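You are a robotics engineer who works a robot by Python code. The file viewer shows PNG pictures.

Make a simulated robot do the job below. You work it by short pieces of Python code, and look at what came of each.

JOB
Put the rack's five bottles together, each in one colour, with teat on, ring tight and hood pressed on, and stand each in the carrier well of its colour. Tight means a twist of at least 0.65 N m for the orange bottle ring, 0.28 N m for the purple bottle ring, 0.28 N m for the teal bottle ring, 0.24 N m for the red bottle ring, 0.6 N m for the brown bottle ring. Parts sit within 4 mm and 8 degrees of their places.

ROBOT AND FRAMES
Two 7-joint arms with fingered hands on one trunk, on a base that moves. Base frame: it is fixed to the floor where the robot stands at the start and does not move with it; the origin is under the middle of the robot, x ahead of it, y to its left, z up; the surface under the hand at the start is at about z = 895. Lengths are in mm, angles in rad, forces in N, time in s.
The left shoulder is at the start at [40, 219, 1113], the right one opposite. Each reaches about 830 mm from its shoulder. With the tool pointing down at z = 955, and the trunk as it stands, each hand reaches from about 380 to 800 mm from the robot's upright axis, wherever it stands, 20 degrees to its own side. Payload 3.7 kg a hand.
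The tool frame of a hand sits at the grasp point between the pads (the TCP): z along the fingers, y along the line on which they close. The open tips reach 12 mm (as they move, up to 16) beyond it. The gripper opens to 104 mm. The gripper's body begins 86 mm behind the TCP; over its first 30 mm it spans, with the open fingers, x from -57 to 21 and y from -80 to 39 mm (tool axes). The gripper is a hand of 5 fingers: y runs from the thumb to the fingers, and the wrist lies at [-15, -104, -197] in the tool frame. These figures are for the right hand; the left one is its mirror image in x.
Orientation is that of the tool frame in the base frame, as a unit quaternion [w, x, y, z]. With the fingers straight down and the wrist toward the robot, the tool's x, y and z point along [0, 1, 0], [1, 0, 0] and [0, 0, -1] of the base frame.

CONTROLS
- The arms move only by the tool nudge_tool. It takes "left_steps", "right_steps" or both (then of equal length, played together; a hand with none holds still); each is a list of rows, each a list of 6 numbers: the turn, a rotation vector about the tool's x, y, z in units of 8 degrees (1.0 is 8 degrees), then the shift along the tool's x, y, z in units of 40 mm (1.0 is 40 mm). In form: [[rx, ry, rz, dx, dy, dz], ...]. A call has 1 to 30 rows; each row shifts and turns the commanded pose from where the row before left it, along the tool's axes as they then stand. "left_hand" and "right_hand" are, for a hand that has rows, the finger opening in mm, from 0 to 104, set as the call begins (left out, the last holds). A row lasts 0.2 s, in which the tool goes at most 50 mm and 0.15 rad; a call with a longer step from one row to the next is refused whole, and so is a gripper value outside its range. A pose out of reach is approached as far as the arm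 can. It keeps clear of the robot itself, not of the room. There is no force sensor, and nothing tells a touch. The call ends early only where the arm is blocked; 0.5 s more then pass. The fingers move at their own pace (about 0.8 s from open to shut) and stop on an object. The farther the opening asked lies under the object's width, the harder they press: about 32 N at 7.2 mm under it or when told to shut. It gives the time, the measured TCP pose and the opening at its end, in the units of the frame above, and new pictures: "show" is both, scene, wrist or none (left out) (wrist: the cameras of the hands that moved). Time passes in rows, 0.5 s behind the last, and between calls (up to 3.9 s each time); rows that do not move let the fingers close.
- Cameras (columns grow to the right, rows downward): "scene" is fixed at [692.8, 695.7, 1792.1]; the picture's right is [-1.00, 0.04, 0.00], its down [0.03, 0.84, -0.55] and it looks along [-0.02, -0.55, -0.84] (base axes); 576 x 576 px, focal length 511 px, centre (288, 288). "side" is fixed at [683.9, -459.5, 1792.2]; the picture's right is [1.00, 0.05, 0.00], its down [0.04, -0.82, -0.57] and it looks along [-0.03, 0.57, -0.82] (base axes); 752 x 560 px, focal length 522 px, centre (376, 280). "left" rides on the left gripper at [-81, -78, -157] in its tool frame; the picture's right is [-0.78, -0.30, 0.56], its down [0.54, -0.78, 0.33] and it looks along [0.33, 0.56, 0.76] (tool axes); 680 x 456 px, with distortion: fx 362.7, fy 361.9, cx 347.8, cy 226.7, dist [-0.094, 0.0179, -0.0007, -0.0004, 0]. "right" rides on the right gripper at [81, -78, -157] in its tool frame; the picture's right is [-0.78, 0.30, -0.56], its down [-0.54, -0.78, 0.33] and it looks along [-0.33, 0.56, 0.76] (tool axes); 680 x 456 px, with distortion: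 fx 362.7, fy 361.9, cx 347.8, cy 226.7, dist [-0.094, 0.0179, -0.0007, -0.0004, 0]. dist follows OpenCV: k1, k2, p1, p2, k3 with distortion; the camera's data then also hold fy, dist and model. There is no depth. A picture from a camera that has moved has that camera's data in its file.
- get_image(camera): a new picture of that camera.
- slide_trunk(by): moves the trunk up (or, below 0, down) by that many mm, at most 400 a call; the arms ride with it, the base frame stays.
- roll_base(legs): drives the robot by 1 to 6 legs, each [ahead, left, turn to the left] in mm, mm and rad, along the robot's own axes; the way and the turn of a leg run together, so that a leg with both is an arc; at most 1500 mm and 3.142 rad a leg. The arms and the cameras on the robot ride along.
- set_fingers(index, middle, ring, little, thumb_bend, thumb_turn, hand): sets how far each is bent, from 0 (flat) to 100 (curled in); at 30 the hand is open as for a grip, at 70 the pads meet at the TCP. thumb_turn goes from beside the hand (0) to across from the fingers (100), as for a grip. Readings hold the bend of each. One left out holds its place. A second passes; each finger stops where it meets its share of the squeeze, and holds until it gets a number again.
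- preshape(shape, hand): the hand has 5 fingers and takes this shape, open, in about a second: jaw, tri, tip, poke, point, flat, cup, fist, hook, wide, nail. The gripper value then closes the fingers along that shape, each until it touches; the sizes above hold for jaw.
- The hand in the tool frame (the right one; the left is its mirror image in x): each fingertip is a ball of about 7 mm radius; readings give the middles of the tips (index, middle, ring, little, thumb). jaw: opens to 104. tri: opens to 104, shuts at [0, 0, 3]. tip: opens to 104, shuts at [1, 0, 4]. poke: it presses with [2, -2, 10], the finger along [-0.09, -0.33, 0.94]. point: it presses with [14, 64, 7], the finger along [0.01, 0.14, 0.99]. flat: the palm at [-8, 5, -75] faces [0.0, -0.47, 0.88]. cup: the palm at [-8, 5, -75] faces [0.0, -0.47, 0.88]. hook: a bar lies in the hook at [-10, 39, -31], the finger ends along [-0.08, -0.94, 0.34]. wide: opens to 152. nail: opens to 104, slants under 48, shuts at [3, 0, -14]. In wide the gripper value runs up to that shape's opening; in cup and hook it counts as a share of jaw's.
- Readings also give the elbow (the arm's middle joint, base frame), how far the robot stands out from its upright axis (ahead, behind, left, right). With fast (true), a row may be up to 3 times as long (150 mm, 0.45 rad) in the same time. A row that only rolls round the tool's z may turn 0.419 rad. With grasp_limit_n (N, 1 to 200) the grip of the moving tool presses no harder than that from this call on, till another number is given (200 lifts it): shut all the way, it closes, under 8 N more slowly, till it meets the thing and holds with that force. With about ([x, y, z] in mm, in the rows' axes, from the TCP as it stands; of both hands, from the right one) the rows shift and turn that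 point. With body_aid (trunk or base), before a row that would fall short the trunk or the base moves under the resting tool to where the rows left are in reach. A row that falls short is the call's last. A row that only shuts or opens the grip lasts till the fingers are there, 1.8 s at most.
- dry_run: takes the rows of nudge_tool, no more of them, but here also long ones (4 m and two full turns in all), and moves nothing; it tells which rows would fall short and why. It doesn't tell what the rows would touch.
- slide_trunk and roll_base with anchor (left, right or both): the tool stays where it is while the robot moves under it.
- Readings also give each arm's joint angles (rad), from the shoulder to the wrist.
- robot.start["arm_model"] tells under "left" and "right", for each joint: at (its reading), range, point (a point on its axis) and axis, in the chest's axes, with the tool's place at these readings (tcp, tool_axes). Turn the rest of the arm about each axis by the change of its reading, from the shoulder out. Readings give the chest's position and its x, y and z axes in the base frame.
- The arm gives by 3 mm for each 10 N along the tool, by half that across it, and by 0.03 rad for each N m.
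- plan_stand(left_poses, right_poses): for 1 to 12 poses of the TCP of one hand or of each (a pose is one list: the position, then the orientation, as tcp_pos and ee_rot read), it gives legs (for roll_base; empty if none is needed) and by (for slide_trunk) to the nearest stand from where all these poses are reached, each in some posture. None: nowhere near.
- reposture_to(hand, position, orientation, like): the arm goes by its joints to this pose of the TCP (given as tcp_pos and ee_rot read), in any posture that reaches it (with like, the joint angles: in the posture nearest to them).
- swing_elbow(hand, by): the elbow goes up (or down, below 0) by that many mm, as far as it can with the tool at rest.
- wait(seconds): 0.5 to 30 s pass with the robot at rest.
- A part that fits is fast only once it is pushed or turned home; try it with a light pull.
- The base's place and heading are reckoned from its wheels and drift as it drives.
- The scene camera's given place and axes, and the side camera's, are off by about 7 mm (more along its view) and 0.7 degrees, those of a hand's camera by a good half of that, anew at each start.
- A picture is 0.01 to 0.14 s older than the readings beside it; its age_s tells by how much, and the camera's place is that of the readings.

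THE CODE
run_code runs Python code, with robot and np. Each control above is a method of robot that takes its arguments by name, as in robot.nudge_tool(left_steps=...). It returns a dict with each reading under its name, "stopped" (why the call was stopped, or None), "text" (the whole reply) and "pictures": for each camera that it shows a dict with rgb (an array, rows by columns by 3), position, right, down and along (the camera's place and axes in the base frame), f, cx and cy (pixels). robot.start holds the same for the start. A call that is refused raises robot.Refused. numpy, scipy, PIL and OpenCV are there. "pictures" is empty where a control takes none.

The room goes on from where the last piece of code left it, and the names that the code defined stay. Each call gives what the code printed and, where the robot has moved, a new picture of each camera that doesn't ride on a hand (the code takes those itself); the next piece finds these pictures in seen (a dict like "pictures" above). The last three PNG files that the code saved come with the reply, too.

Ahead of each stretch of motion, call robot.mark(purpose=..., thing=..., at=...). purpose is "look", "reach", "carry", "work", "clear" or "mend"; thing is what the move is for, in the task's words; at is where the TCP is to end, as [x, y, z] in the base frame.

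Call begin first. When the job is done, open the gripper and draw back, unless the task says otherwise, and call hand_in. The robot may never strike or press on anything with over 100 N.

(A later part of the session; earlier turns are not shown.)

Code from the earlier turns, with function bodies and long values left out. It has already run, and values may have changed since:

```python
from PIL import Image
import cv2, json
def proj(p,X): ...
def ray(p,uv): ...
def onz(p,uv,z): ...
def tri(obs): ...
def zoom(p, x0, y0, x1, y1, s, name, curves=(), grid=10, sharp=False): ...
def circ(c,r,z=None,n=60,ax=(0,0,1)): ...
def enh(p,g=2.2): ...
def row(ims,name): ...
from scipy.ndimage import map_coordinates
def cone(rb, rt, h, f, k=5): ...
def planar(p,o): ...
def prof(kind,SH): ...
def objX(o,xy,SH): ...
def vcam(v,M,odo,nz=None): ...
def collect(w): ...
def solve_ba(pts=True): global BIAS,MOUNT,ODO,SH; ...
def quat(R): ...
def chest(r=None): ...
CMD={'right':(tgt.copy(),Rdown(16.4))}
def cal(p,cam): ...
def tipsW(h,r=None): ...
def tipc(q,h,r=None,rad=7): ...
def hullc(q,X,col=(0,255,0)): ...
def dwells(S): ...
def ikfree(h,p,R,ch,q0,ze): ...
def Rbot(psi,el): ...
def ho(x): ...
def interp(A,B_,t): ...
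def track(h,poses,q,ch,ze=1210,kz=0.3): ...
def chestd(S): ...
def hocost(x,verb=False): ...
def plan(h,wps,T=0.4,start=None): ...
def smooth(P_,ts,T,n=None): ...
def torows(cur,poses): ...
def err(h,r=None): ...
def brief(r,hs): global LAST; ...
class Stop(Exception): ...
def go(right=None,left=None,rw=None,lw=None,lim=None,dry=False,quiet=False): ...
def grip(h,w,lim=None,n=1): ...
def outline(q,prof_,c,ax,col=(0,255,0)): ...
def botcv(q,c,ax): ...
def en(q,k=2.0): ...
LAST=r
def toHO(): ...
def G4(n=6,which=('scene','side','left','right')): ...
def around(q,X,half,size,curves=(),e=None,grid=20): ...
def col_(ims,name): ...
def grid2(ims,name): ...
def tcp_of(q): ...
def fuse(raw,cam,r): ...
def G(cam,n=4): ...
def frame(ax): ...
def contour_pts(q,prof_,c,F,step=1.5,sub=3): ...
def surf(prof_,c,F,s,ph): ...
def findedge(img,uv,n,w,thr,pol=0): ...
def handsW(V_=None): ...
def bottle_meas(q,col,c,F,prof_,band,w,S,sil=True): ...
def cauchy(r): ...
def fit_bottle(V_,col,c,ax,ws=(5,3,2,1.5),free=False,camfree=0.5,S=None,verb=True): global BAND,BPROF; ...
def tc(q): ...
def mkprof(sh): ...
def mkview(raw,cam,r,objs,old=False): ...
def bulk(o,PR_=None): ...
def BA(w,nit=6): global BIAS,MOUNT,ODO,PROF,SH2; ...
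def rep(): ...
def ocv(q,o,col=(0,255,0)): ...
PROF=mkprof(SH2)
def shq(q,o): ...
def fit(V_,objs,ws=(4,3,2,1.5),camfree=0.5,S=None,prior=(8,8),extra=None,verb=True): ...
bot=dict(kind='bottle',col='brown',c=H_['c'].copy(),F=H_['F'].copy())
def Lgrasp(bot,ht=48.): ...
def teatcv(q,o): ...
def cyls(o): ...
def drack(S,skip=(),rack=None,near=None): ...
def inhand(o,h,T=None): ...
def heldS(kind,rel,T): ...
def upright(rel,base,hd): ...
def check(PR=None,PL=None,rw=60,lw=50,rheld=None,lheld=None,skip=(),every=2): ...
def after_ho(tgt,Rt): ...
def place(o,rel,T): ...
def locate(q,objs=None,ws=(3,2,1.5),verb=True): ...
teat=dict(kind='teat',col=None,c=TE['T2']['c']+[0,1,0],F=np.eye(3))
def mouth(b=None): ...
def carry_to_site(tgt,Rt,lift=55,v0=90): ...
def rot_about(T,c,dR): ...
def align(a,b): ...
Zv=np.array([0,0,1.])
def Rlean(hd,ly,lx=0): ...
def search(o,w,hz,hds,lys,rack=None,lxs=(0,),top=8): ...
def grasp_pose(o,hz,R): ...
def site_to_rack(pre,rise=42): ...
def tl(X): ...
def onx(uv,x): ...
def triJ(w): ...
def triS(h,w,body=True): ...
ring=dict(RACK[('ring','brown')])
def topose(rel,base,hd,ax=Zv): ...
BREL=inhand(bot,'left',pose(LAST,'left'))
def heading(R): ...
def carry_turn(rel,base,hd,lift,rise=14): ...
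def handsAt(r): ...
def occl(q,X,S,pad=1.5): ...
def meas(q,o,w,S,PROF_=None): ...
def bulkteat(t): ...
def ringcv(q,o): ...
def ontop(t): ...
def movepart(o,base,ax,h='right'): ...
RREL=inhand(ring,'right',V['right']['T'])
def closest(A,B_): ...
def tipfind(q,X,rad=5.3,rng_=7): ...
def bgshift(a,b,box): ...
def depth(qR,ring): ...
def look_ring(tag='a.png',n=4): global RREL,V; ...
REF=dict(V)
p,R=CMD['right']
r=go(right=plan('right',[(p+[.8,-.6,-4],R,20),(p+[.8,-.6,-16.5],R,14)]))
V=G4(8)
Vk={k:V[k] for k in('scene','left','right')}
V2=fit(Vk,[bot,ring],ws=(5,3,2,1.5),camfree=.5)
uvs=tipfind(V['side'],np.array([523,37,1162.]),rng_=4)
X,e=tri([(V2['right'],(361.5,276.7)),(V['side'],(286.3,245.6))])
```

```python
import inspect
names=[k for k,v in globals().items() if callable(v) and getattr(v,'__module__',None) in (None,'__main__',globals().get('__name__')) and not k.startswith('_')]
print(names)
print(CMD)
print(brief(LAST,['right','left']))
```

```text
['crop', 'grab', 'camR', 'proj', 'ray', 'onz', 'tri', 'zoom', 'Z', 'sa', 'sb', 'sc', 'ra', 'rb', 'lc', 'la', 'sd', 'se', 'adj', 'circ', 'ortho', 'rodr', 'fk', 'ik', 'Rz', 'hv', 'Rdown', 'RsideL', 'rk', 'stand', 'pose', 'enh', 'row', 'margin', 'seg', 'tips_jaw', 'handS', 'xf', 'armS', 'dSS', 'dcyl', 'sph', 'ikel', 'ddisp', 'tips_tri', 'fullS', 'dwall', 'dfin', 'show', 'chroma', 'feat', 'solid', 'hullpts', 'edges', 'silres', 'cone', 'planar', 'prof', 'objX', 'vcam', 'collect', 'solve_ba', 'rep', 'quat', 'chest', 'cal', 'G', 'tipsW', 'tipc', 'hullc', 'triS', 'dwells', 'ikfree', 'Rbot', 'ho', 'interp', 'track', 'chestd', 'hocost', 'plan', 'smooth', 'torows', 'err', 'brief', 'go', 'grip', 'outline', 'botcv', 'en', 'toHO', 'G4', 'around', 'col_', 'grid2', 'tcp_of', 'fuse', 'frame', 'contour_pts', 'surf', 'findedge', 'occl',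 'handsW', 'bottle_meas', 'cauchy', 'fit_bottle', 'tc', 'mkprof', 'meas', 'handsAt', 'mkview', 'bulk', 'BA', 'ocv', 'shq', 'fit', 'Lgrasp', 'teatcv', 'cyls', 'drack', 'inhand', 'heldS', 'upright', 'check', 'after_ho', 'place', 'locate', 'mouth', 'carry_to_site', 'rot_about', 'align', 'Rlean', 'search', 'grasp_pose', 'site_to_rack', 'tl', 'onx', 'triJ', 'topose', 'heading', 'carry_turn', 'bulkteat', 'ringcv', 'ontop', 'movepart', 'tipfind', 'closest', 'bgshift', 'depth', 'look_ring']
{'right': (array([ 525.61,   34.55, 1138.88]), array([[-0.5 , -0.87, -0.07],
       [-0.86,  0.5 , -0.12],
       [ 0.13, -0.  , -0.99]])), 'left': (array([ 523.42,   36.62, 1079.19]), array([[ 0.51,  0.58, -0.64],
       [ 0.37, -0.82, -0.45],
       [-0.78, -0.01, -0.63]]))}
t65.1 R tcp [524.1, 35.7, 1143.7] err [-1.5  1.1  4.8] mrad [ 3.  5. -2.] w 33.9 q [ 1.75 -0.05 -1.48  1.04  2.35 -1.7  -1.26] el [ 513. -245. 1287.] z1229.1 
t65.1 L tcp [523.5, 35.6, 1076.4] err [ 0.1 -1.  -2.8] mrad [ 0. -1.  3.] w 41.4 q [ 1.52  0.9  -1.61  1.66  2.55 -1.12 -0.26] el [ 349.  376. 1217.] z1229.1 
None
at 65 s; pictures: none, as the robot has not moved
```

```python
V=look_ring()
print(LAST.keys())
print(LAST['text'][:2500])
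print(PROF)
```

```text
ring in hand [-0.1  0.5 14.3] [ 0.17 -0.03 -0.98] ring [ 522.2   34.9 1129.1] depth 5.8 miss [-0.7 -0.4 -0. ] tip px [361.9 276.6]
L bottle shift [-3.49  3.92  0.91] L bg [-0.22 -1.53  1.  ] [ 1.09 -0.22  1.  ]
dict_keys(['stopped', 'text', 't', 'left_tcp_pos', 'left_ee_rot', 'left_grip_width', 'left_shape', 'left_bend', 'left_fingertips', 'left_joint angles', 'left_elbow', 'right_tcp_pos', 'right_ee_rot', 'right_grip_width', 'right_shape', 'right_bend', 'right_fingertips', 'right_joint angles', 'right_elbow', "right joints allow a turn about the tool's z of", 'trunk travel left (down, up)', 'robot x, y, heading', 'stands out', 'chest position', 'chest axes', 'pictures'])
t: 65.1
left_tcp_pos: [523.5, 35.6, 1076.4]
left_ee_rot: [0.129, 0.859, 0.276, -0.412]
left_grip_width: 41.4
left_shape: tri
left_bend: [52.0, 50.0, 100.0, 100.0, 58.0, 100.0]
left_fingertips: [[-8.9, 30.5, 4.1], [9.4, 32.2, 4.1], [25.3, -4.1, -64.7], [37.0, -5.0, -70.8], [2.9, -31.2, 3.1]]
left_joint angles: [1.518, 0.895, -1.614, 1.662, 2.548, -1.115, -0.265]
left_elbow: [349.3, 375.5, 1216.7]
right_tcp_pos: [524.1, 35.7, 1143.7]
right_ee_rot: [-0.059, -0.498, 0.865, -0.031]
right_grip_width: 33.9
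right_shape: tri
right_bend: [56.0, 57.0, 100.0, 100.0, 56.0, 100.0]
right_fingertips: [[9.3, 25.6, 3.8], [-7.9, 25.4, 3.0], [-24.8, -4.1, -65.4], [-37.0, -5.8, -71.2], [0.8, -25.2, 3.2]]
right_joint angles: [1.754, -0.051, -1.478, 1.037, 2.354, -1.703, -1.265]
right_elbow: [513.2, -245.1, 1287.2]
right joints allow a turn about the tool's z of: [2.618, -0.524]
trunk travel left (down, up): [-465.0, 6.0]
robot x, y, heading: [141.1, -98.3, 0.1]
stands out: [562.0, 291.0, 524.0, 274.0]
chest position: [147.7, -97.4, 1229.1]
chest axes: [[0.995, 0.1001, -0.0032], [-0.1001, 0.995, -0.0017], [0.003, 0.002, 1.0]]
{'ring': array([[23.16,  0.  ],
       [19.84, 18.35],
       [19.16, 19.53],
       [17.87, 20.  ]]), 'hood': array([[23.4 ,  0.  ],
       [18.93, 33.33],
       [17.6 , 38.  ],
       [15.  , 42.11],
       [11.34, 45.31],
       [ 6.93, 47.34],
       [ 2.12, 48.04]]), 'well': array([[33.11,  0.  ],
       [33.11, 26.28]]), 'bottle': array([[ 26.28,   0.  ],
       [ 27.59,   2.  ],
       [ 28.02,   6.  ],
       [ 27.91,  12.  ],
       [ 27.44,  28.  ],
       [ 26.78,  44.  ],
       [ 26.85,  58.  ],
       [ 27.4 ,  70.  ],
       [ 27.1 ,  75.5 ],
       [ 24.25,  80.5 ],
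       [ 18.4 ,  85.5 ],
       [ 18.4 ,  99.8 ],
       [ 17.4 , 101.3 ]]), 'band': array([[27.88, 13.01],
       [26.8 , 48.3 ]]), 'teat': array([[18. ,  0. ],
       [18. ,  2.3],
       [12.2,  2.4],
       [12.3,  8. ],
       [11.8, 13. ],
       [10.2, 18. ],
       [ 7.2, 22. ],
       [ 4.7, 25. ],
       [ 4.4, 27.5],
       [ 5.1, 31. ],
       [ 5.3, 33.5],
       [ 4.4, 36.5],
       [ 2.2, 38.3]]), 'hole': array([[12.8, 20. ],
       [12.8, 20. ]])}
at 65 s; pictures: a.png
```

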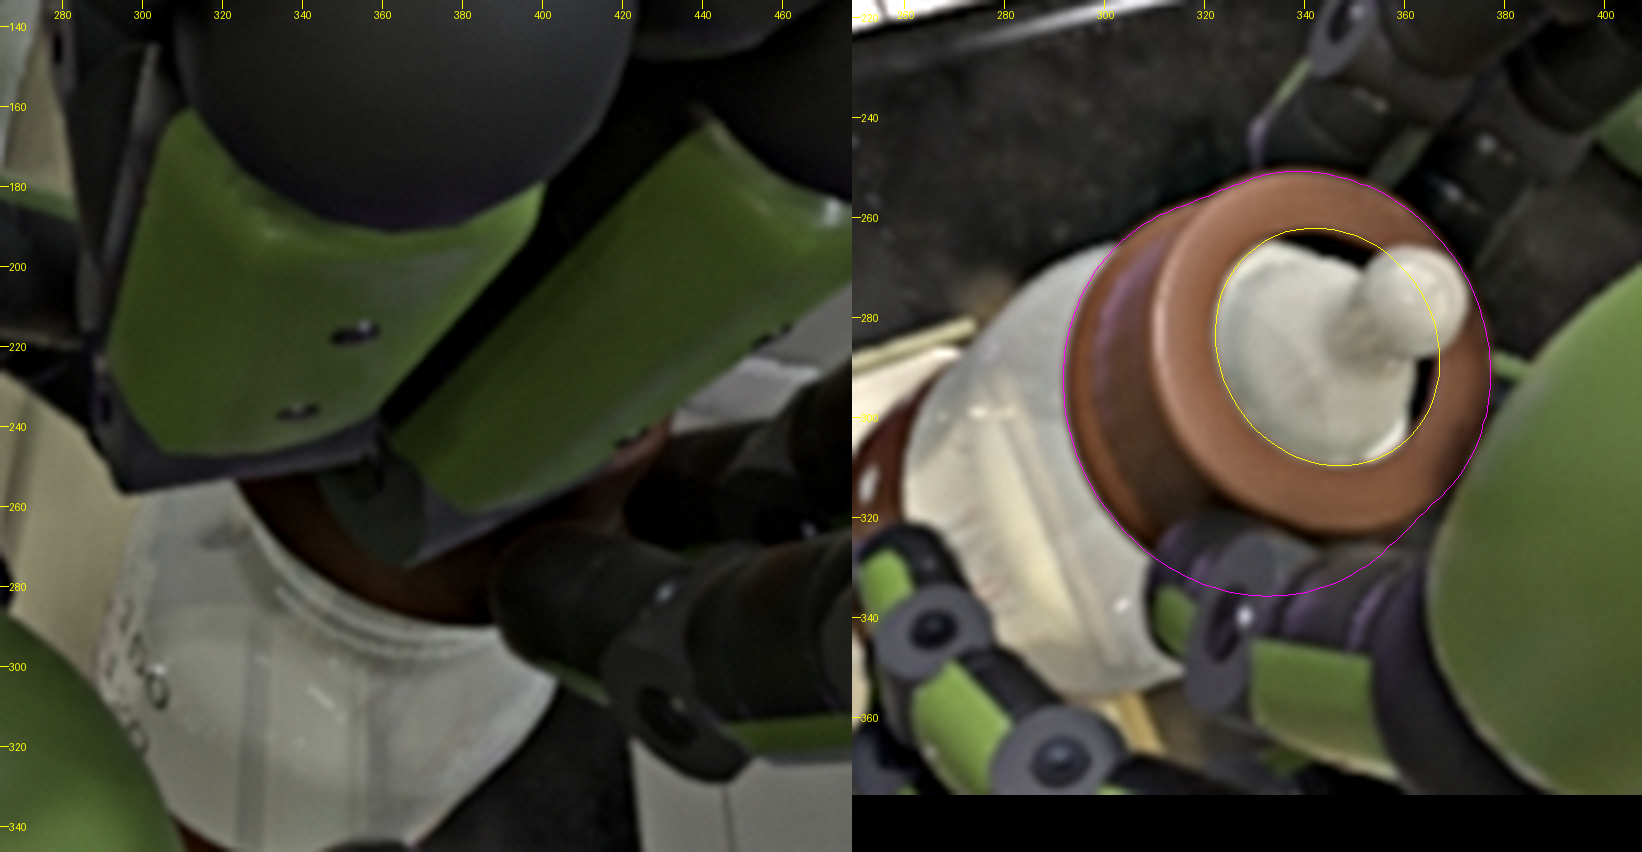

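```python
V=G4(8)
row([Image.fromarray(V[k]['rgb']) for k in ('left','right')],'b.png')
row([Image.fromarray(V[k]['rgb']) for k in ('scene','side')],'c.png')
print(bot['c'],bot['F'][:,2],mouth())
a=bot['F'][:,2]
cv=[(circ(bot['c']+a*h_,18.4,ax=a),c_) for h_,c_ in ((85.5,(0,255,0)),(101.3,(0,200,255)))]
row([around(V['left'],mouth()+[0,0,-5],35,800,cv+[(circ(ring['c'],23.16,ax=ring['F'][:,2]),(255,0,255))],e=1.8),around(V['scene'],mouth(),50,800,ocv(V['scene'],ring,(255,0,255))+ocv(V['scene'],bot),e=1.2)],'a.png')
```

```text
[ 522.34   35.76 1026.26] [ 0.01 -0.02  1.  ] [ 523.37   34.12 1127.55]
at 65 s; pictures: b.png, c.png, a.png
```

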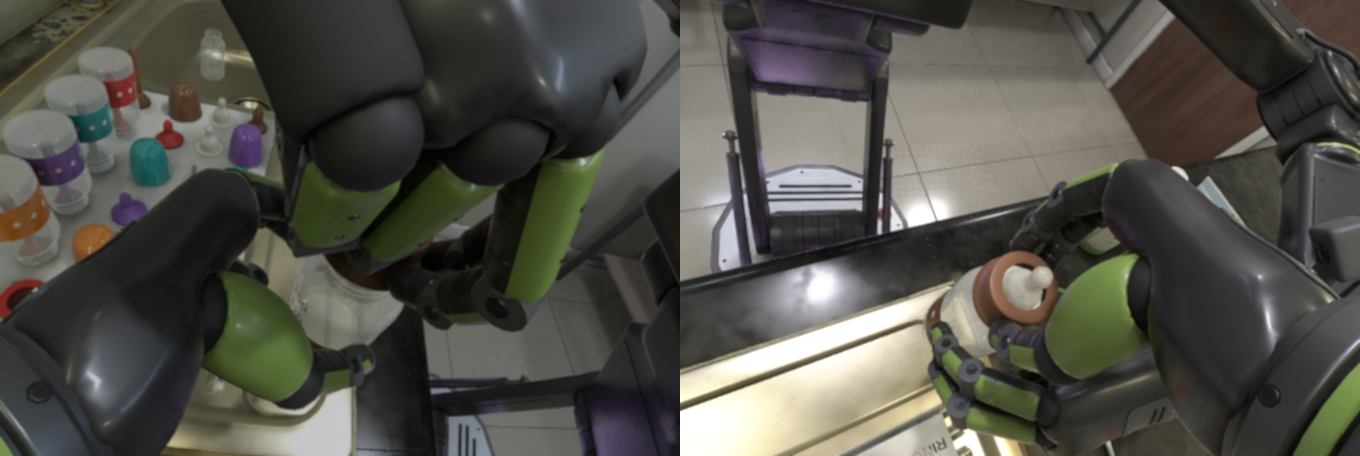

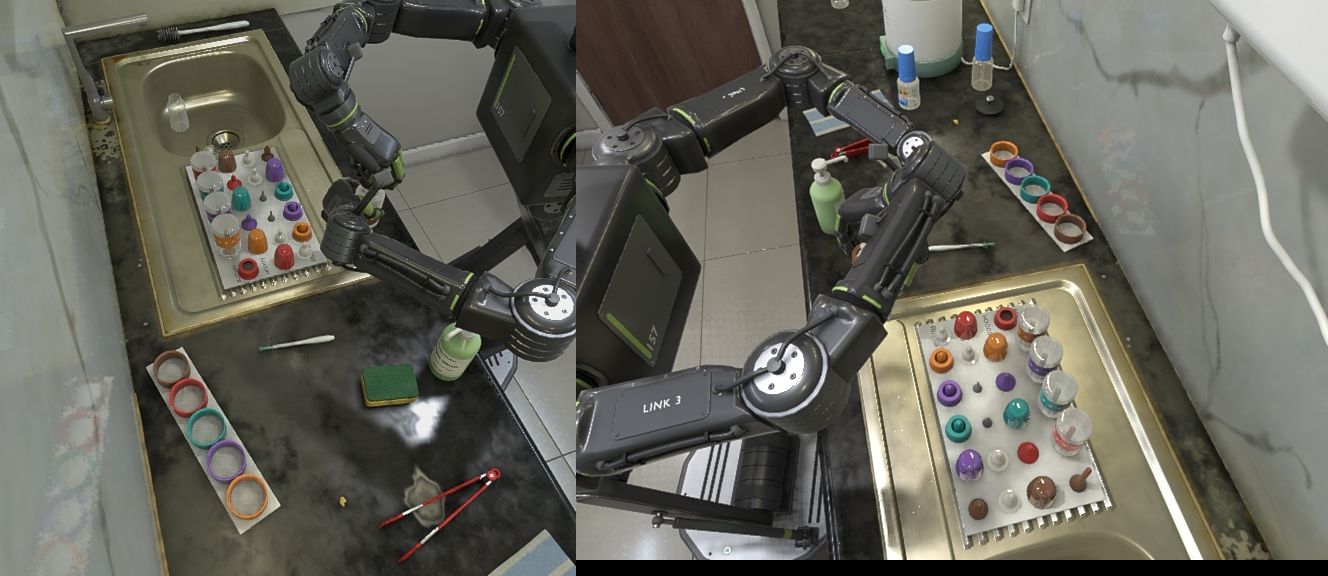

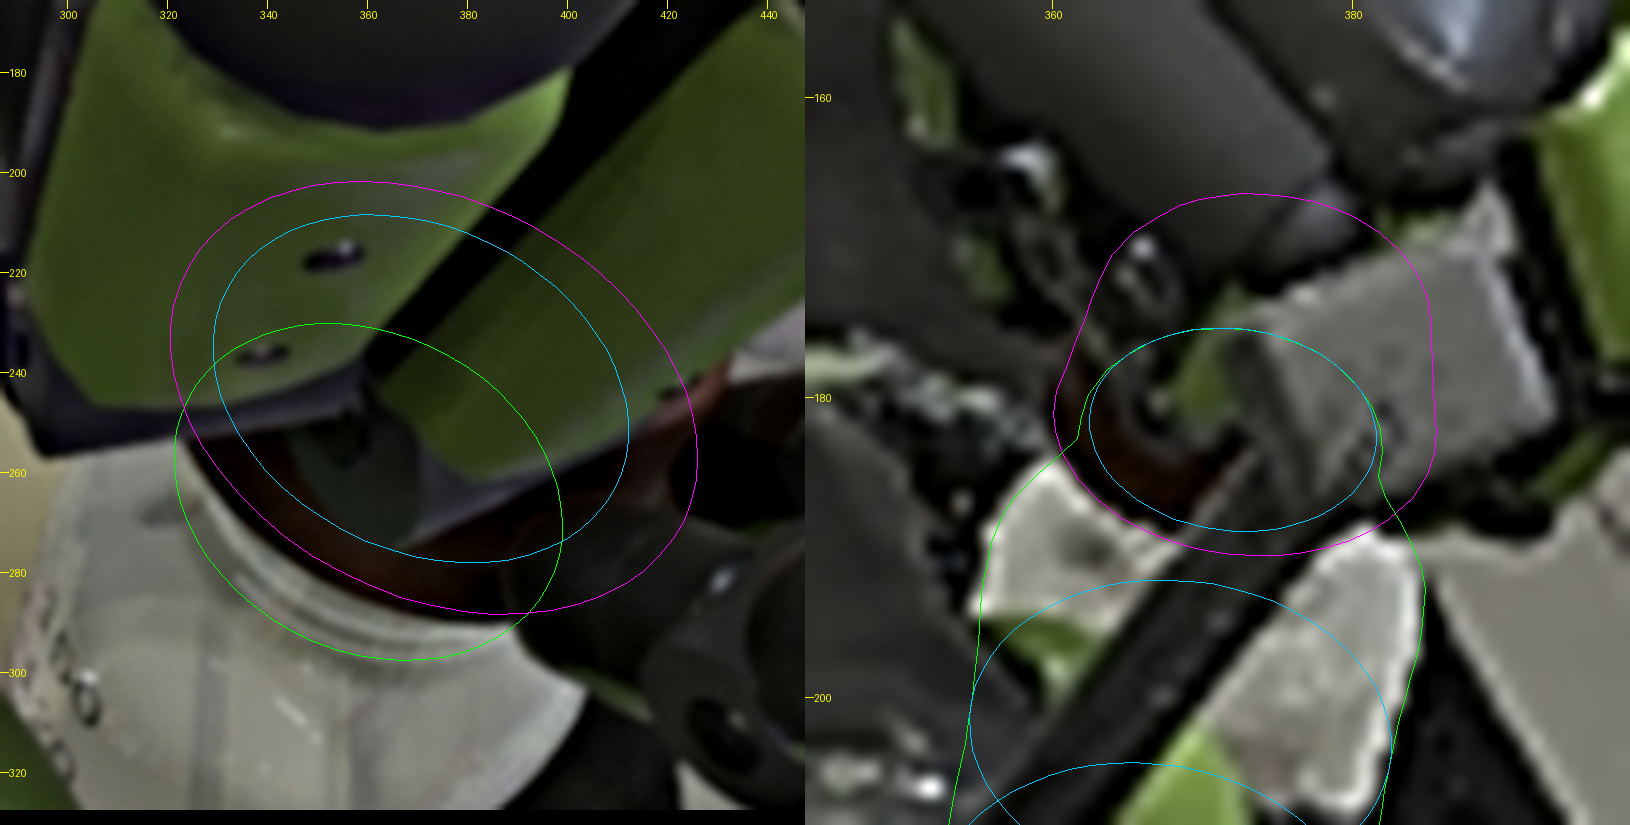

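```python
import copy
r2=copy.deepcopy(ring); b2=copy.deepcopy(bot); r2['prior']=(4,5); b2['prior']=(4,4)
print(r2.keys(), b2.keys())
Vv={k:V[k] for k in ('left','right','scene')}
W=fit(Vv,[r2,b2],ws=(3,2,1.5),camfree=.4)
print('ring-mouth',(r2['c']-mouth(b2)).round(1), 'in bottle frame',(b2['F'].T@(r2['c']-mouth(b2))).round(1))
a=b2['F'][:,2]
cv=[(circ(b2['c']+a*h_,18.4,ax=a),c_) for h_,c_ in ((85.5,(0,255,0)),(101.3,(0,200,255)))]
row([around(W['left'],mouth()+[0,0,-25],55,800,cv+ocv(W['left'],b2)+[(circ(r2['c'],23.16,ax=r2['F'][:,2]),(255,0,255))],e=1.8),around(W['right'],mouth()+[0,0,-10],55,800,ringcv(W['right'],r2)+ocv(W['right'],b2),e=1.2)],'a.png')
row([around(V['right'],mouth()+[0,0,22],22,900,[],e=1.0),around(V['left'],mouth()+[0,0,-12],26,900,[],e=1.5)],'b.png')
```

```text
dict_keys(['kind', 'col', 'c', 'F', 'prior', 'teat']) dict_keys(['kind', 'col', 'c', 'F', 'prior', 'hr'])
ring brown c [ 522.4   35.4 1128.8] axis [ 0.01 -0.07  1.  ] moved [ 0.2  0.4 -0.3 -0.5 -0.2] sd [0.3 0.3 0.4 0.5 0.5] n {'left': 23, 'right': 169, 'scene': 7}
bottle brown c [ 522.5   35.7 1025.9] axis [ 0.01 -0.01  1.  ] moved [-0.   0.1 -0.3  0.1 -0.3] sd [0.3 0.3 0.6 0.2 0.4] n {'left': 46, 'right': 82, 'scene': 14}
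  cost/n 0.088 cam off {'left': [0.3, -0.6], 'right': [0.3, 0.3], 'scene': [0.3, 0.4]}
ring-mouth [-0.8  1.1  1.6] in bottle frame [-1.3  0.1  1.6]
at 65 s; pictures: a.png, b.png
```

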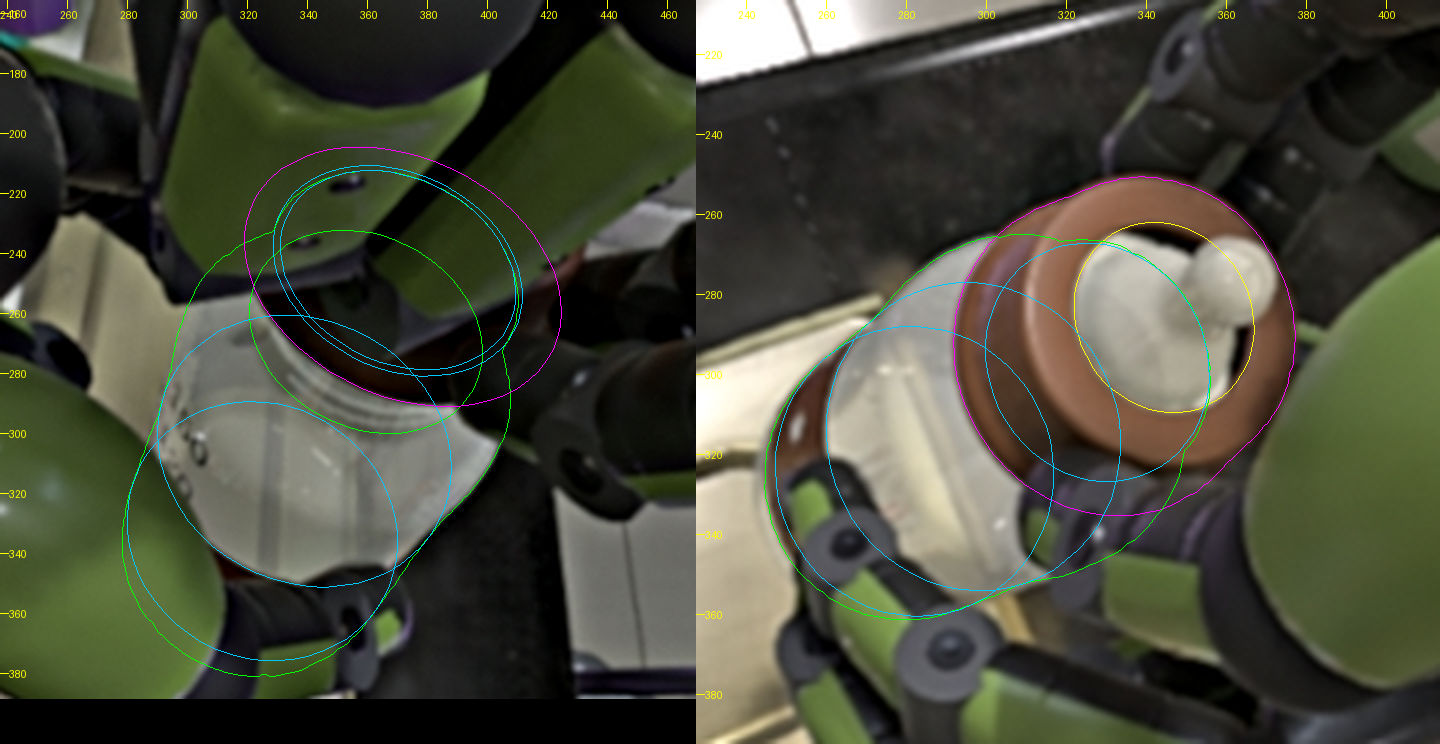

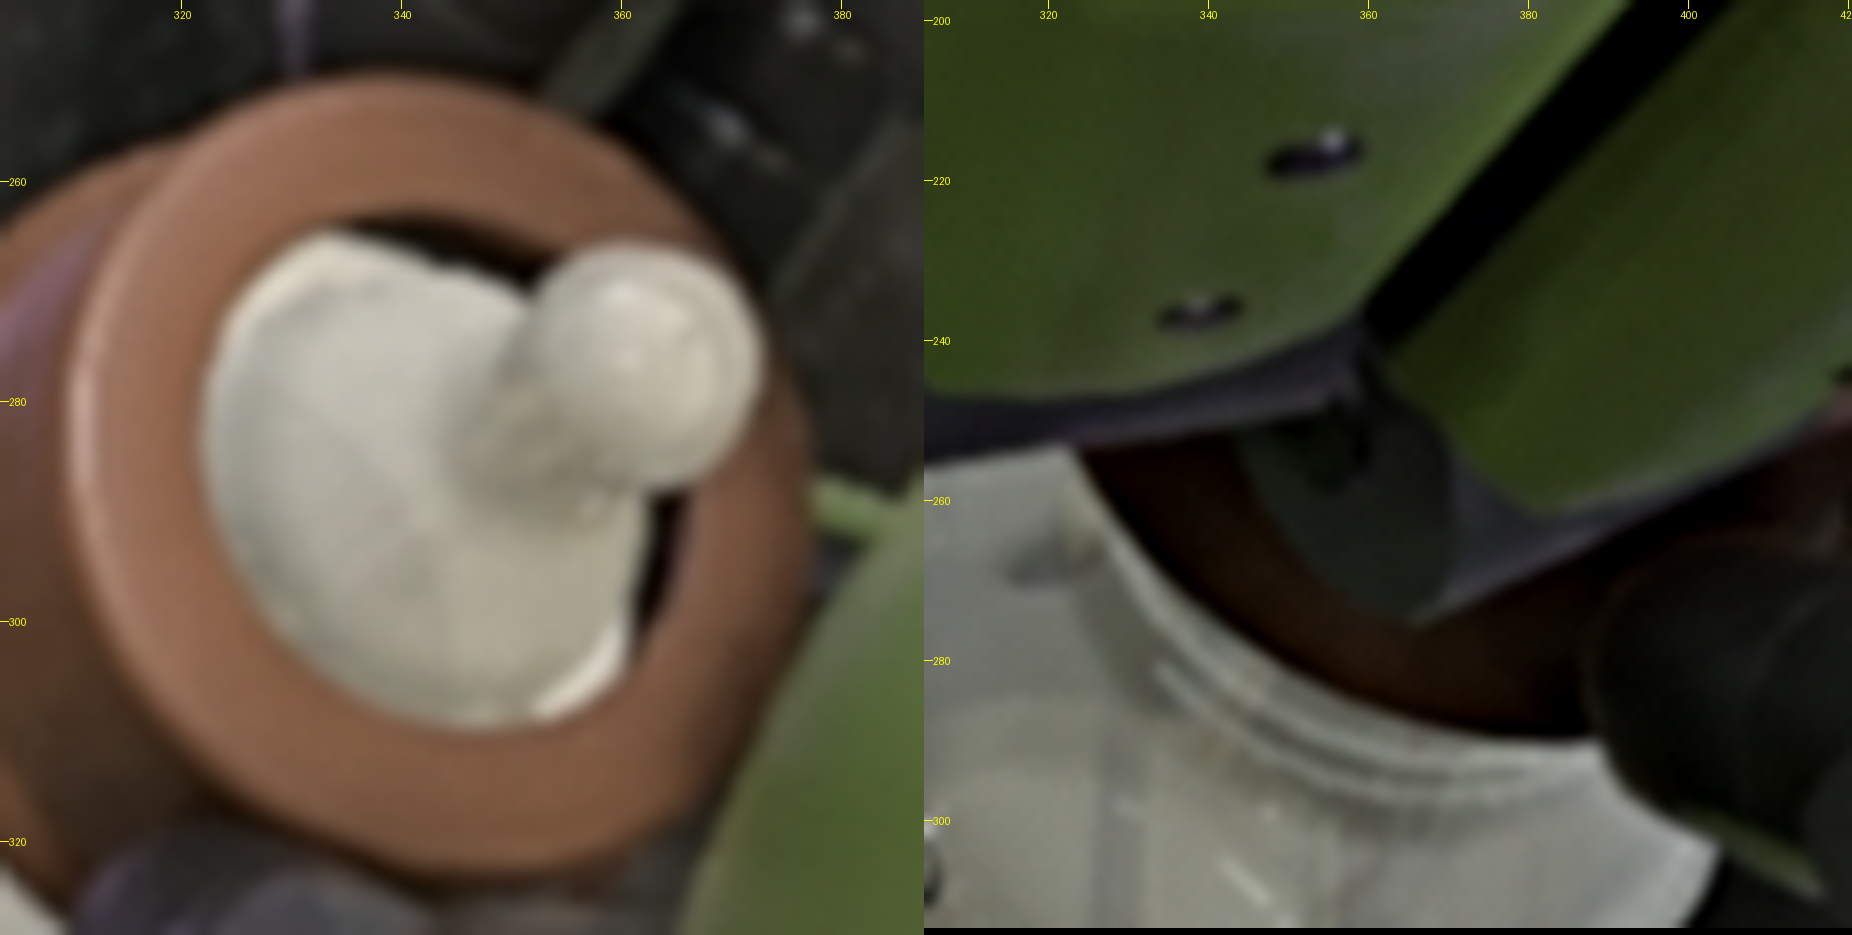

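```python
q=W['right']
def tmodel(c,ax):
    ax=np.array(ax,float); ax/=np.linalg.norm(ax); return {'kind':'teat','c':np.array(c,float),'F':align(Zv,ax)}
ims=[]
m=mouth(b2)
for c,ax in ((m,b2['F'][:,2]),(m+[-1.5,3,0],b2['F'][:,2]),(m+[0,0.5,4],b2['F'][:,2]),(m+[0,0.5,1],[-.03,.06,1])):
    ims.append(around(q,mouth()+[0,0,22],20,620,teatcv(q,tmodel(c,ax)),e=1.0))
grid2(ims,'a.png')
print(m, proj(q,m+[0,0,33.3]), proj(q,m+[1,0,33.3])-proj(q,m+[0,0,33.3]),proj(q,m+[0,1,33.3])-proj(q,m+[0,0,33.3]),proj(q,m+[0,0,34.3])-proj(q,m+[0,0,33.3]), q['position'])
```

```text
[ 523.11   34.34 1127.21] [[356.12 279.87]] [[0.33 1.94]] [[ 1.74 -0.06]] [[ 0.95 -0.57]] [ 565.08  -56.17 1312.97]
at 65 s; pictures: a.png
```

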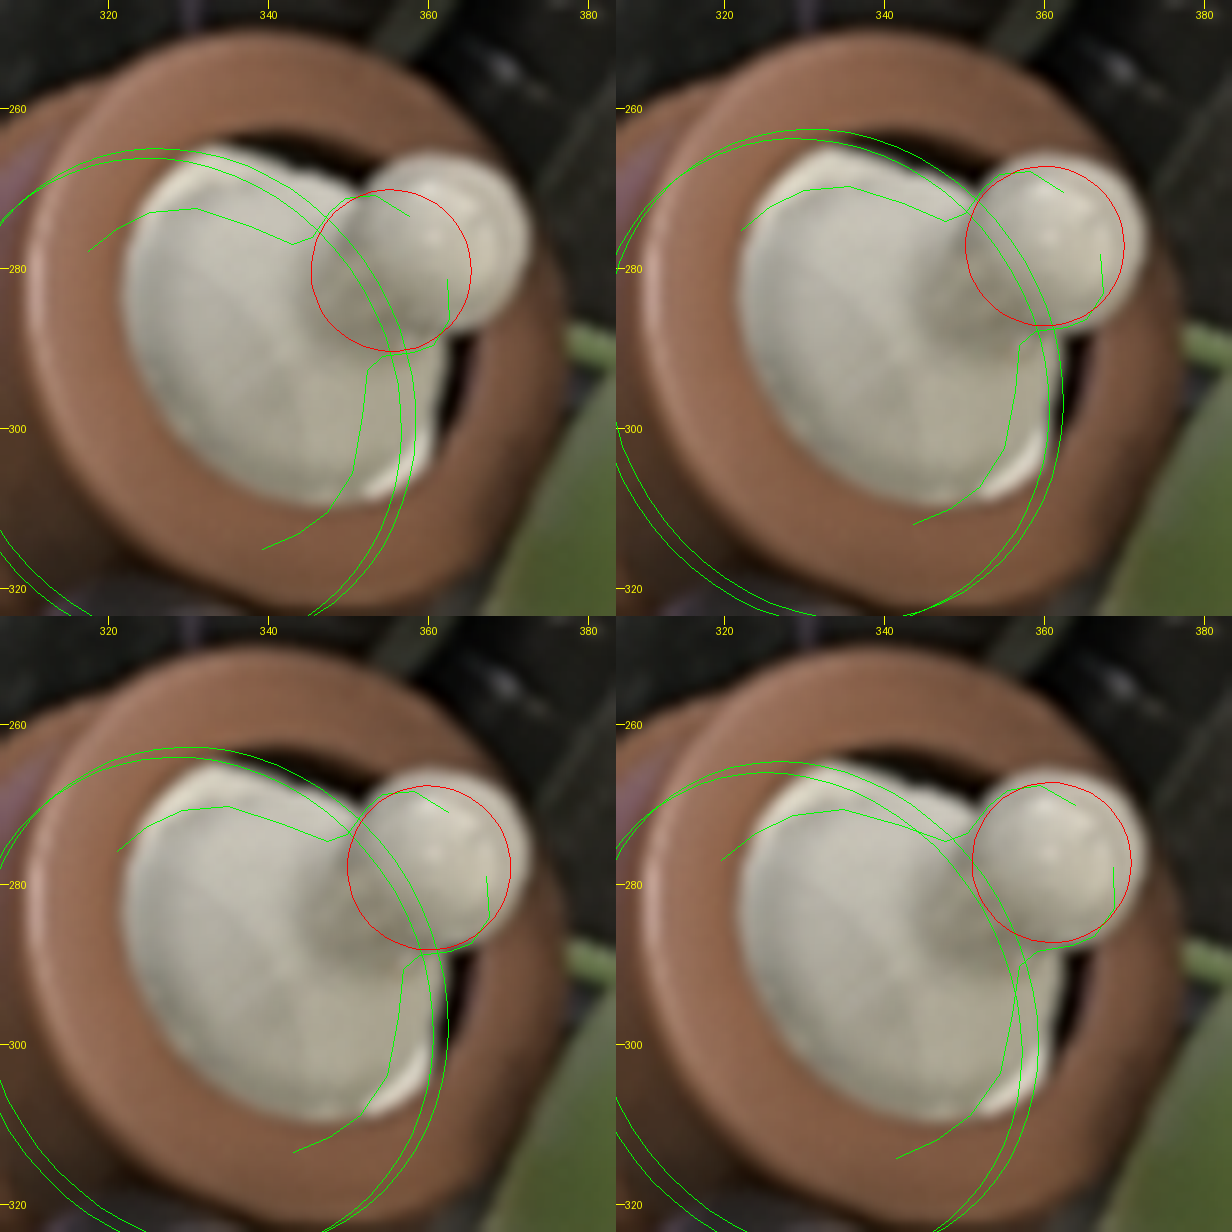

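```python
p,R=CMD['right']; tgt=p+[0,0,10.]
robot.mark(purpose='mend',thing='brown bottle ring',at=tgt.tolist())
go(right=plan('right',[(tgt,R,30)],T=.2))
V=G4(8)
r2=copy.deepcopy(ring); place(r2,RREL,V['right']['T']); r2['prior']=(4,5)
b2['c']=b2['c']+[0,0,4.]
W=fit({k:V[k] for k in ('left','right','scene')},[r2,b2],ws=(4,3,2,1.5),camfree=.4)
m=mouth(b2); print('mouth',m,'ring-mouth',(r2['c']-m).round(1))
q=W['right']; uv=tipfind(q,m+[0,0,33.3],rad=5.6,rng_=10); print('tip',uv,onz(q,uv,m[2]+33.3)-m)
print('L shift',bgshift(REF['left'],V['left'],(285,290,405,345)))
a=b2['F'][:,2]
cv=[(circ(b2['c']+a*h_,18.4,ax=a),c_) for h_,c_ in ((85.5,(0,255,0)),(101.3,(0,200,255)))]
row([around(W['left'],m+[0,0,-15],40,800,cv+[(circ(r2['c'],23.16,ax=r2['F'][:,2]),(255,0,255))],e=1.8),around(q,m+[0,0,15],30,800,ringcv(q,r2)+teatcv(q,tmodel(m,a)),e=1.0)],'a.png')
```

```text
t66.0 R tcp [526.4, 34.4, 1149.0] err [ 0.8 -0.2  0.1] mrad [ 2. -1. -1.] w 33.6 q [ 1.76 -0.06 -1.47  1.02  2.35 -1.72 -1.26] el [ 511. -247. 1294.] z1229.1 
ring brown c [ 524.    34.1 1134.5] axis [ 0.01 -0.03  1.  ] moved [-0.5  0.4  0.8 -1.3 -0.3] sd [0.3 0.3 0.4 0.5 0.5] n {'left': 25, 'right': 183, 'scene': 9}
bottle brown c [ 519.3   36.2 1030.3] axis [ 0.05 -0.02  1.  ] moved [-0.9  0.2  0.3 -1.7  2. ] sd [0.3 0.3 0.6 0.2 0.3] n {'left': 59, 'right': 90, 'scene': 14}
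  cost/n 0.09 cam off {'left': [-0.2, -0.8], 'right': [0.2, -0.3], 'scene': [0.2, 0.5]}
mouth [ 524.53   34.13 1131.48] ring-mouth [-0.6 -0.   3.1]
tip [358.77 282.11] [ 0.84  1.88 33.3 ]
L shift [-0.8   0.96  0.96]
at 66 s; pictures: scene, side, a.png
```

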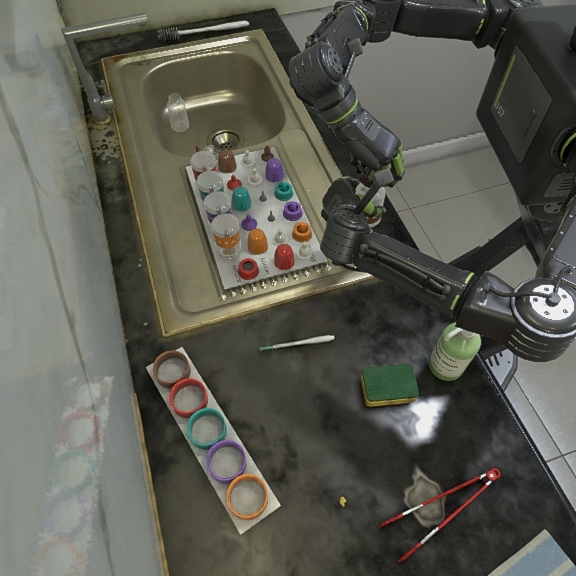

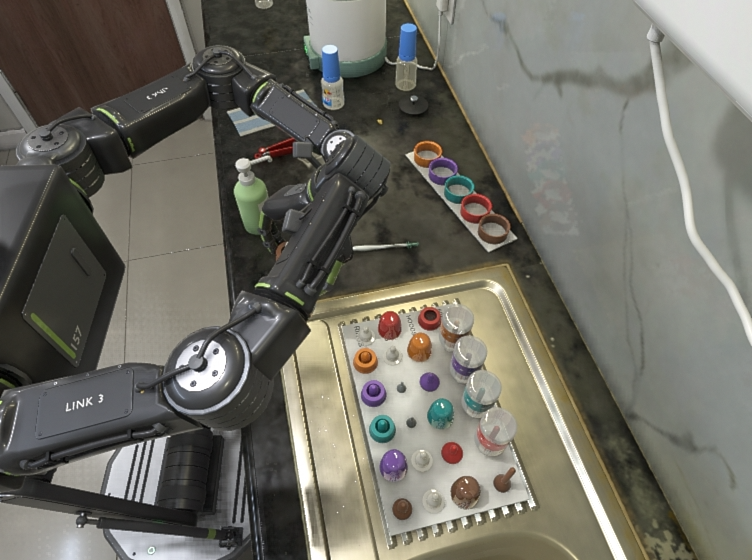

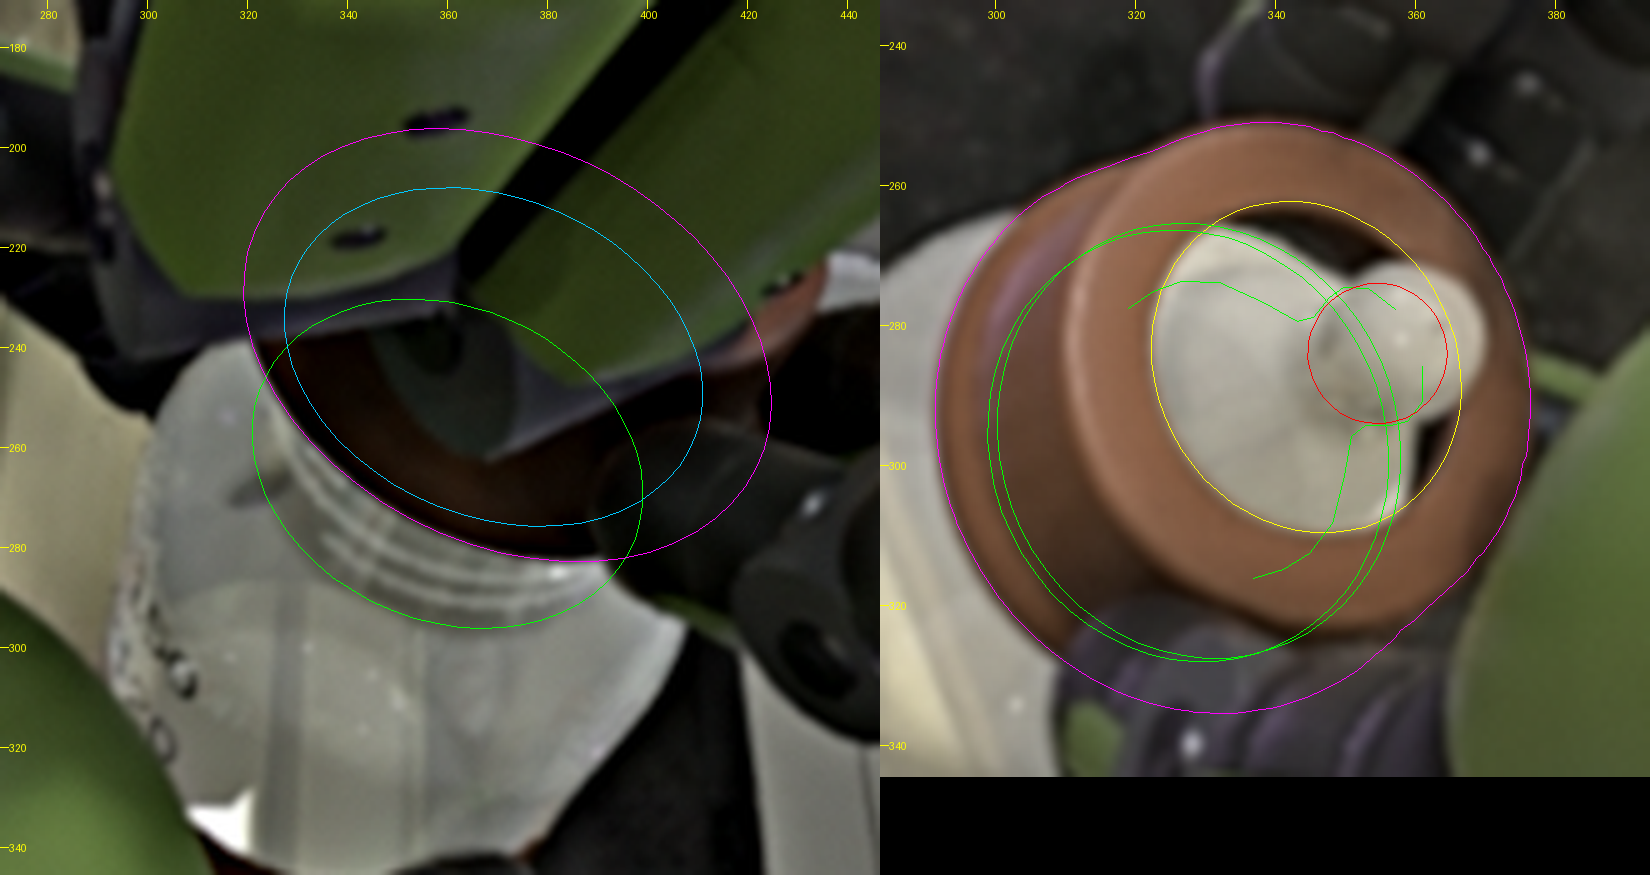

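```python
q=W['right']; f_=q['f32'].astype(np.float32).mean(2)
a=b2['F'][:,2]
def flange_edge(q,m,a,ringo,hz=2.3,rr=18.):
    f_=q['f32'].astype(np.float32).mean(2); out=[]
    hole=proj(q,circ(ringo['c']+ringo['F'][:,2]*20,12.8,ax=ringo['F'][:,2])); import matplotlib.path as mp
    F=align(Zv,a)
    for ph in np.radians(np.arange(0,360,4)):
        e=F@[np.cos(ph),np.sin(ph),0]; rs=np.arange(rr-3.5,rr+3.5,.1); X=m+a*hz+rs[:,None]*e; uv=proj(q,X)
        if cv2.pointPolygonTest(hole.astype(np.float32),tuple(map(float,uv[45])),True)<1.: continue
        v=map_coordinates(f_,[uv[:,1],uv[:,0]],order=1)
        if v[:5].mean()<110 or v.min()>45: continue
        k=np.argmax(v<(v[:10].mean()+v.min())/2); out.append((np.degrees(ph),rs[k],v[:10].mean(),v.min()))
    return np.array(out)
try:
    o=flange_edge(q,m,a,r2)
except ImportError:
    src=inspect.getsource(flange_edge) 
    print('no mpl')
```

```text
no mpl
at 66 s; pictures: none, as the robot has not moved
```

```python
def flange_edge(q,m,a,ringo,hz=2.3,rr=18.):
    f_=q['f32'].astype(np.float32).mean(2); out=[]
    hole=proj(q,circ(ringo['c']+ringo['F'][:,2]*20,12.8,ax=ringo['F'][:,2]))
    F=align(Zv,a)
    for ph in np.radians(np.arange(0,360,4)):
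        e=F@[np.cos(ph),np.sin(ph),0]; rs=np.arange(rr-3.5,rr+3.5,.1); X=m+a*hz+rs[:,None]*e; uv=proj(q,X)
        if cv2.pointPolygonTest(hole.astype(np.float32),tuple(map(float,uv[45])),True)<1.: continue
        v=map_coordinates(f_,[uv[:,1],uv[:,0]],order=1)
        if v[:5].mean()<110 or v.min()>60: continue
        k=np.argmax(v<(v[:10].mean()+v.min())/2); out.append((np.degrees(ph),rs[k],v[:10].mean(),v.min()))
    return np.array(out)
o=flange_edge(q,m,a,r2); print(o.round(1))
print(err('left'),err('right'))
print(q['position']-m)
row([around(q,m+[0,0,22],20,900,[],e=1.0)],'a.png')
```

```text
[[ 76.   19.  154.4  50.9]
 [ 80.   19.1 153.2  33.8]
 [ 84.   19.3 148.7  25.6]
 [ 88.   19.7 144.2  29.6]
 [132.   19.4 182.4  25.6]
 [136.   19.  186.7  25.9]
 [140.   18.7 188.9  25.5]
 [144.   18.6 188.4  24.8]
 [148.   18.6 187.   24.5]
 [152.   18.6 184.8  27.8]
 [156.   18.4 183.   34.4]
 [160.   18.4 180.7  44.2]]
(array([0.58, 0.98, 0.81]), array([-0.,  0.,  0.])) (array([ 0.79, -0.15,  0.12]), array([ 0., -0., -0.]))
[ 41.63 -90.71 188.58]
at 66 s; pictures: a.png
```

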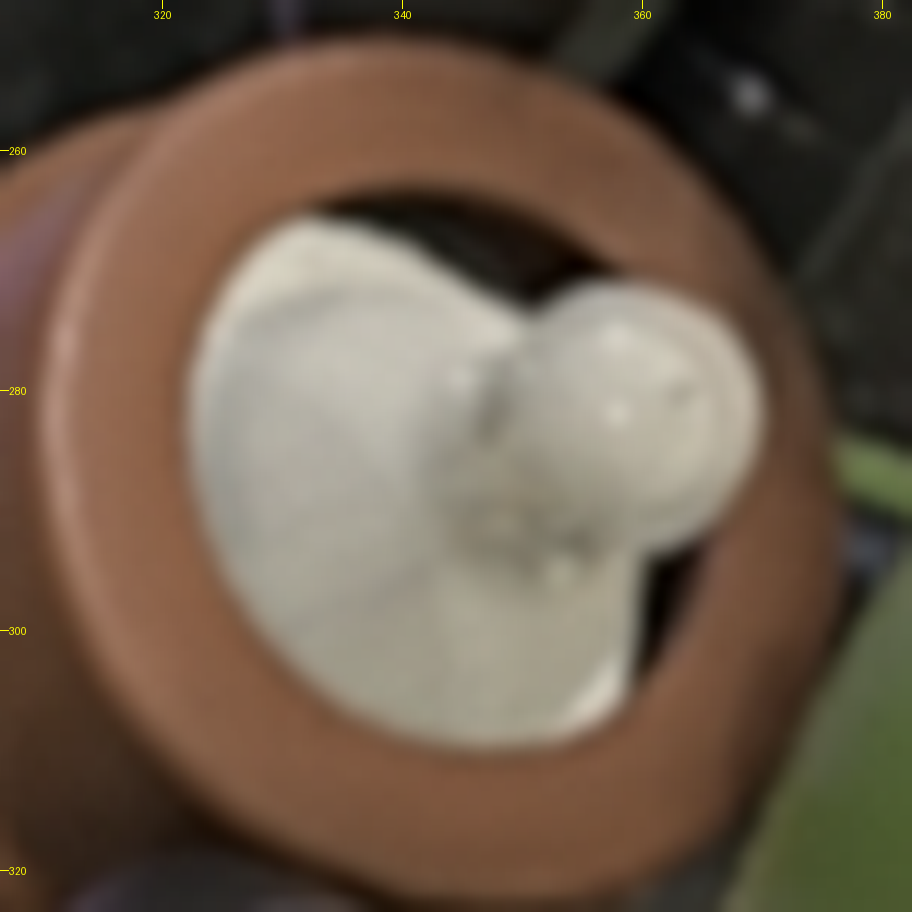

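```python
def FRL(base=None,r=None):
    r=r or LAST; out=[]
    for h in('right','left'):
        d=err(h,r)[0]-(base[h] if base else 0); z=CMD[h][1][:,2]; out.append((d/.15-(1/.15-1/.3)*(d@z)*z).round(1))
    return out
E0={h:err(h)[0] for h in('right','left')}
def look2(tag='a.png',n=6,dz=0.):
    global V,W,r2,b2,m
    V=G4(n,('left','right','scene')); r2=copy.deepcopy(ring); place(r2,RREL,V['right']['T']); r2['prior']=(4,5); b2['c']=b2['c']+[0,0,dz]
    W=fit(V,[r2,b2],ws=(4,3,2,1.5),camfree=.4,verb=False); m=mouth(b2); a=b2['F'][:,2]
    print('mouth',m.round(1),'ax',a.round(3),'| ring',r2['c'].round(1),'ax',r2['F'][:,2].round(3),'| ring-mouth',(align(Zv,a).T@(r2['c']-m)).round(1))
    q=W['right']; uv=tipfind(q,m+a*35.,rad=5.6,rng_=10); print('tip',uv.round(1),(onz(q,uv,m[2]+35.)-m-a*35).round(1),'F',FRL(E0))
    cv=[(circ(b2['c']+a*h_,18.4,ax=a),c_) for h_,c_ in ((85.5,(0,255,0)),(101.3,(0,200,255)))]
    if tag: row([around(W['left'],m+[0,0,-15],40,700,cv+[(circ(r2['c'],23.16,ax=r2['F'][:,2]),(255,0,255))],e=1.8),around(q,m+[0,0,10],35,700,ringcv(q,r2),e=1.0)],tag)
p,R=CMD['right']; t1=p+[-0.3,1.8,0.3]; tgt=t1+[0,0,-5.3]
robot.mark(purpose='carry',thing='brown bottle ring',at=tgt.tolist())
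go(right=plan('right',[(t1,R,10),(tgt,R,12)],T=.2))
look2()
```

```text
t67.2 R tcp [523.9, 36.6, 1147.9] err [-1.4  0.2  4. ] mrad [-1. -0. -2.] w 33.6 q [ 1.78 -0.06 -1.5   1.03  2.38 -1.7  -1.27] el [ 507. -245. 1293.] z1226.1 
mouth [ 521.1   32.4 1131.4] ax [ 0.   -0.05  1.  ] | ring [ 521.3   34.9 1132. ] ax [0.05 0.02 1.  ] | ring-mouth [0.2 2.5 0.5]
tip [351.9 277.1] [0.4 0.9 0. ] F [array([-15.5,   1.2,  13.6]), array([-2.3, -4.1,  1. ])]
at 67 s; pictures: scene, side, a.png
```

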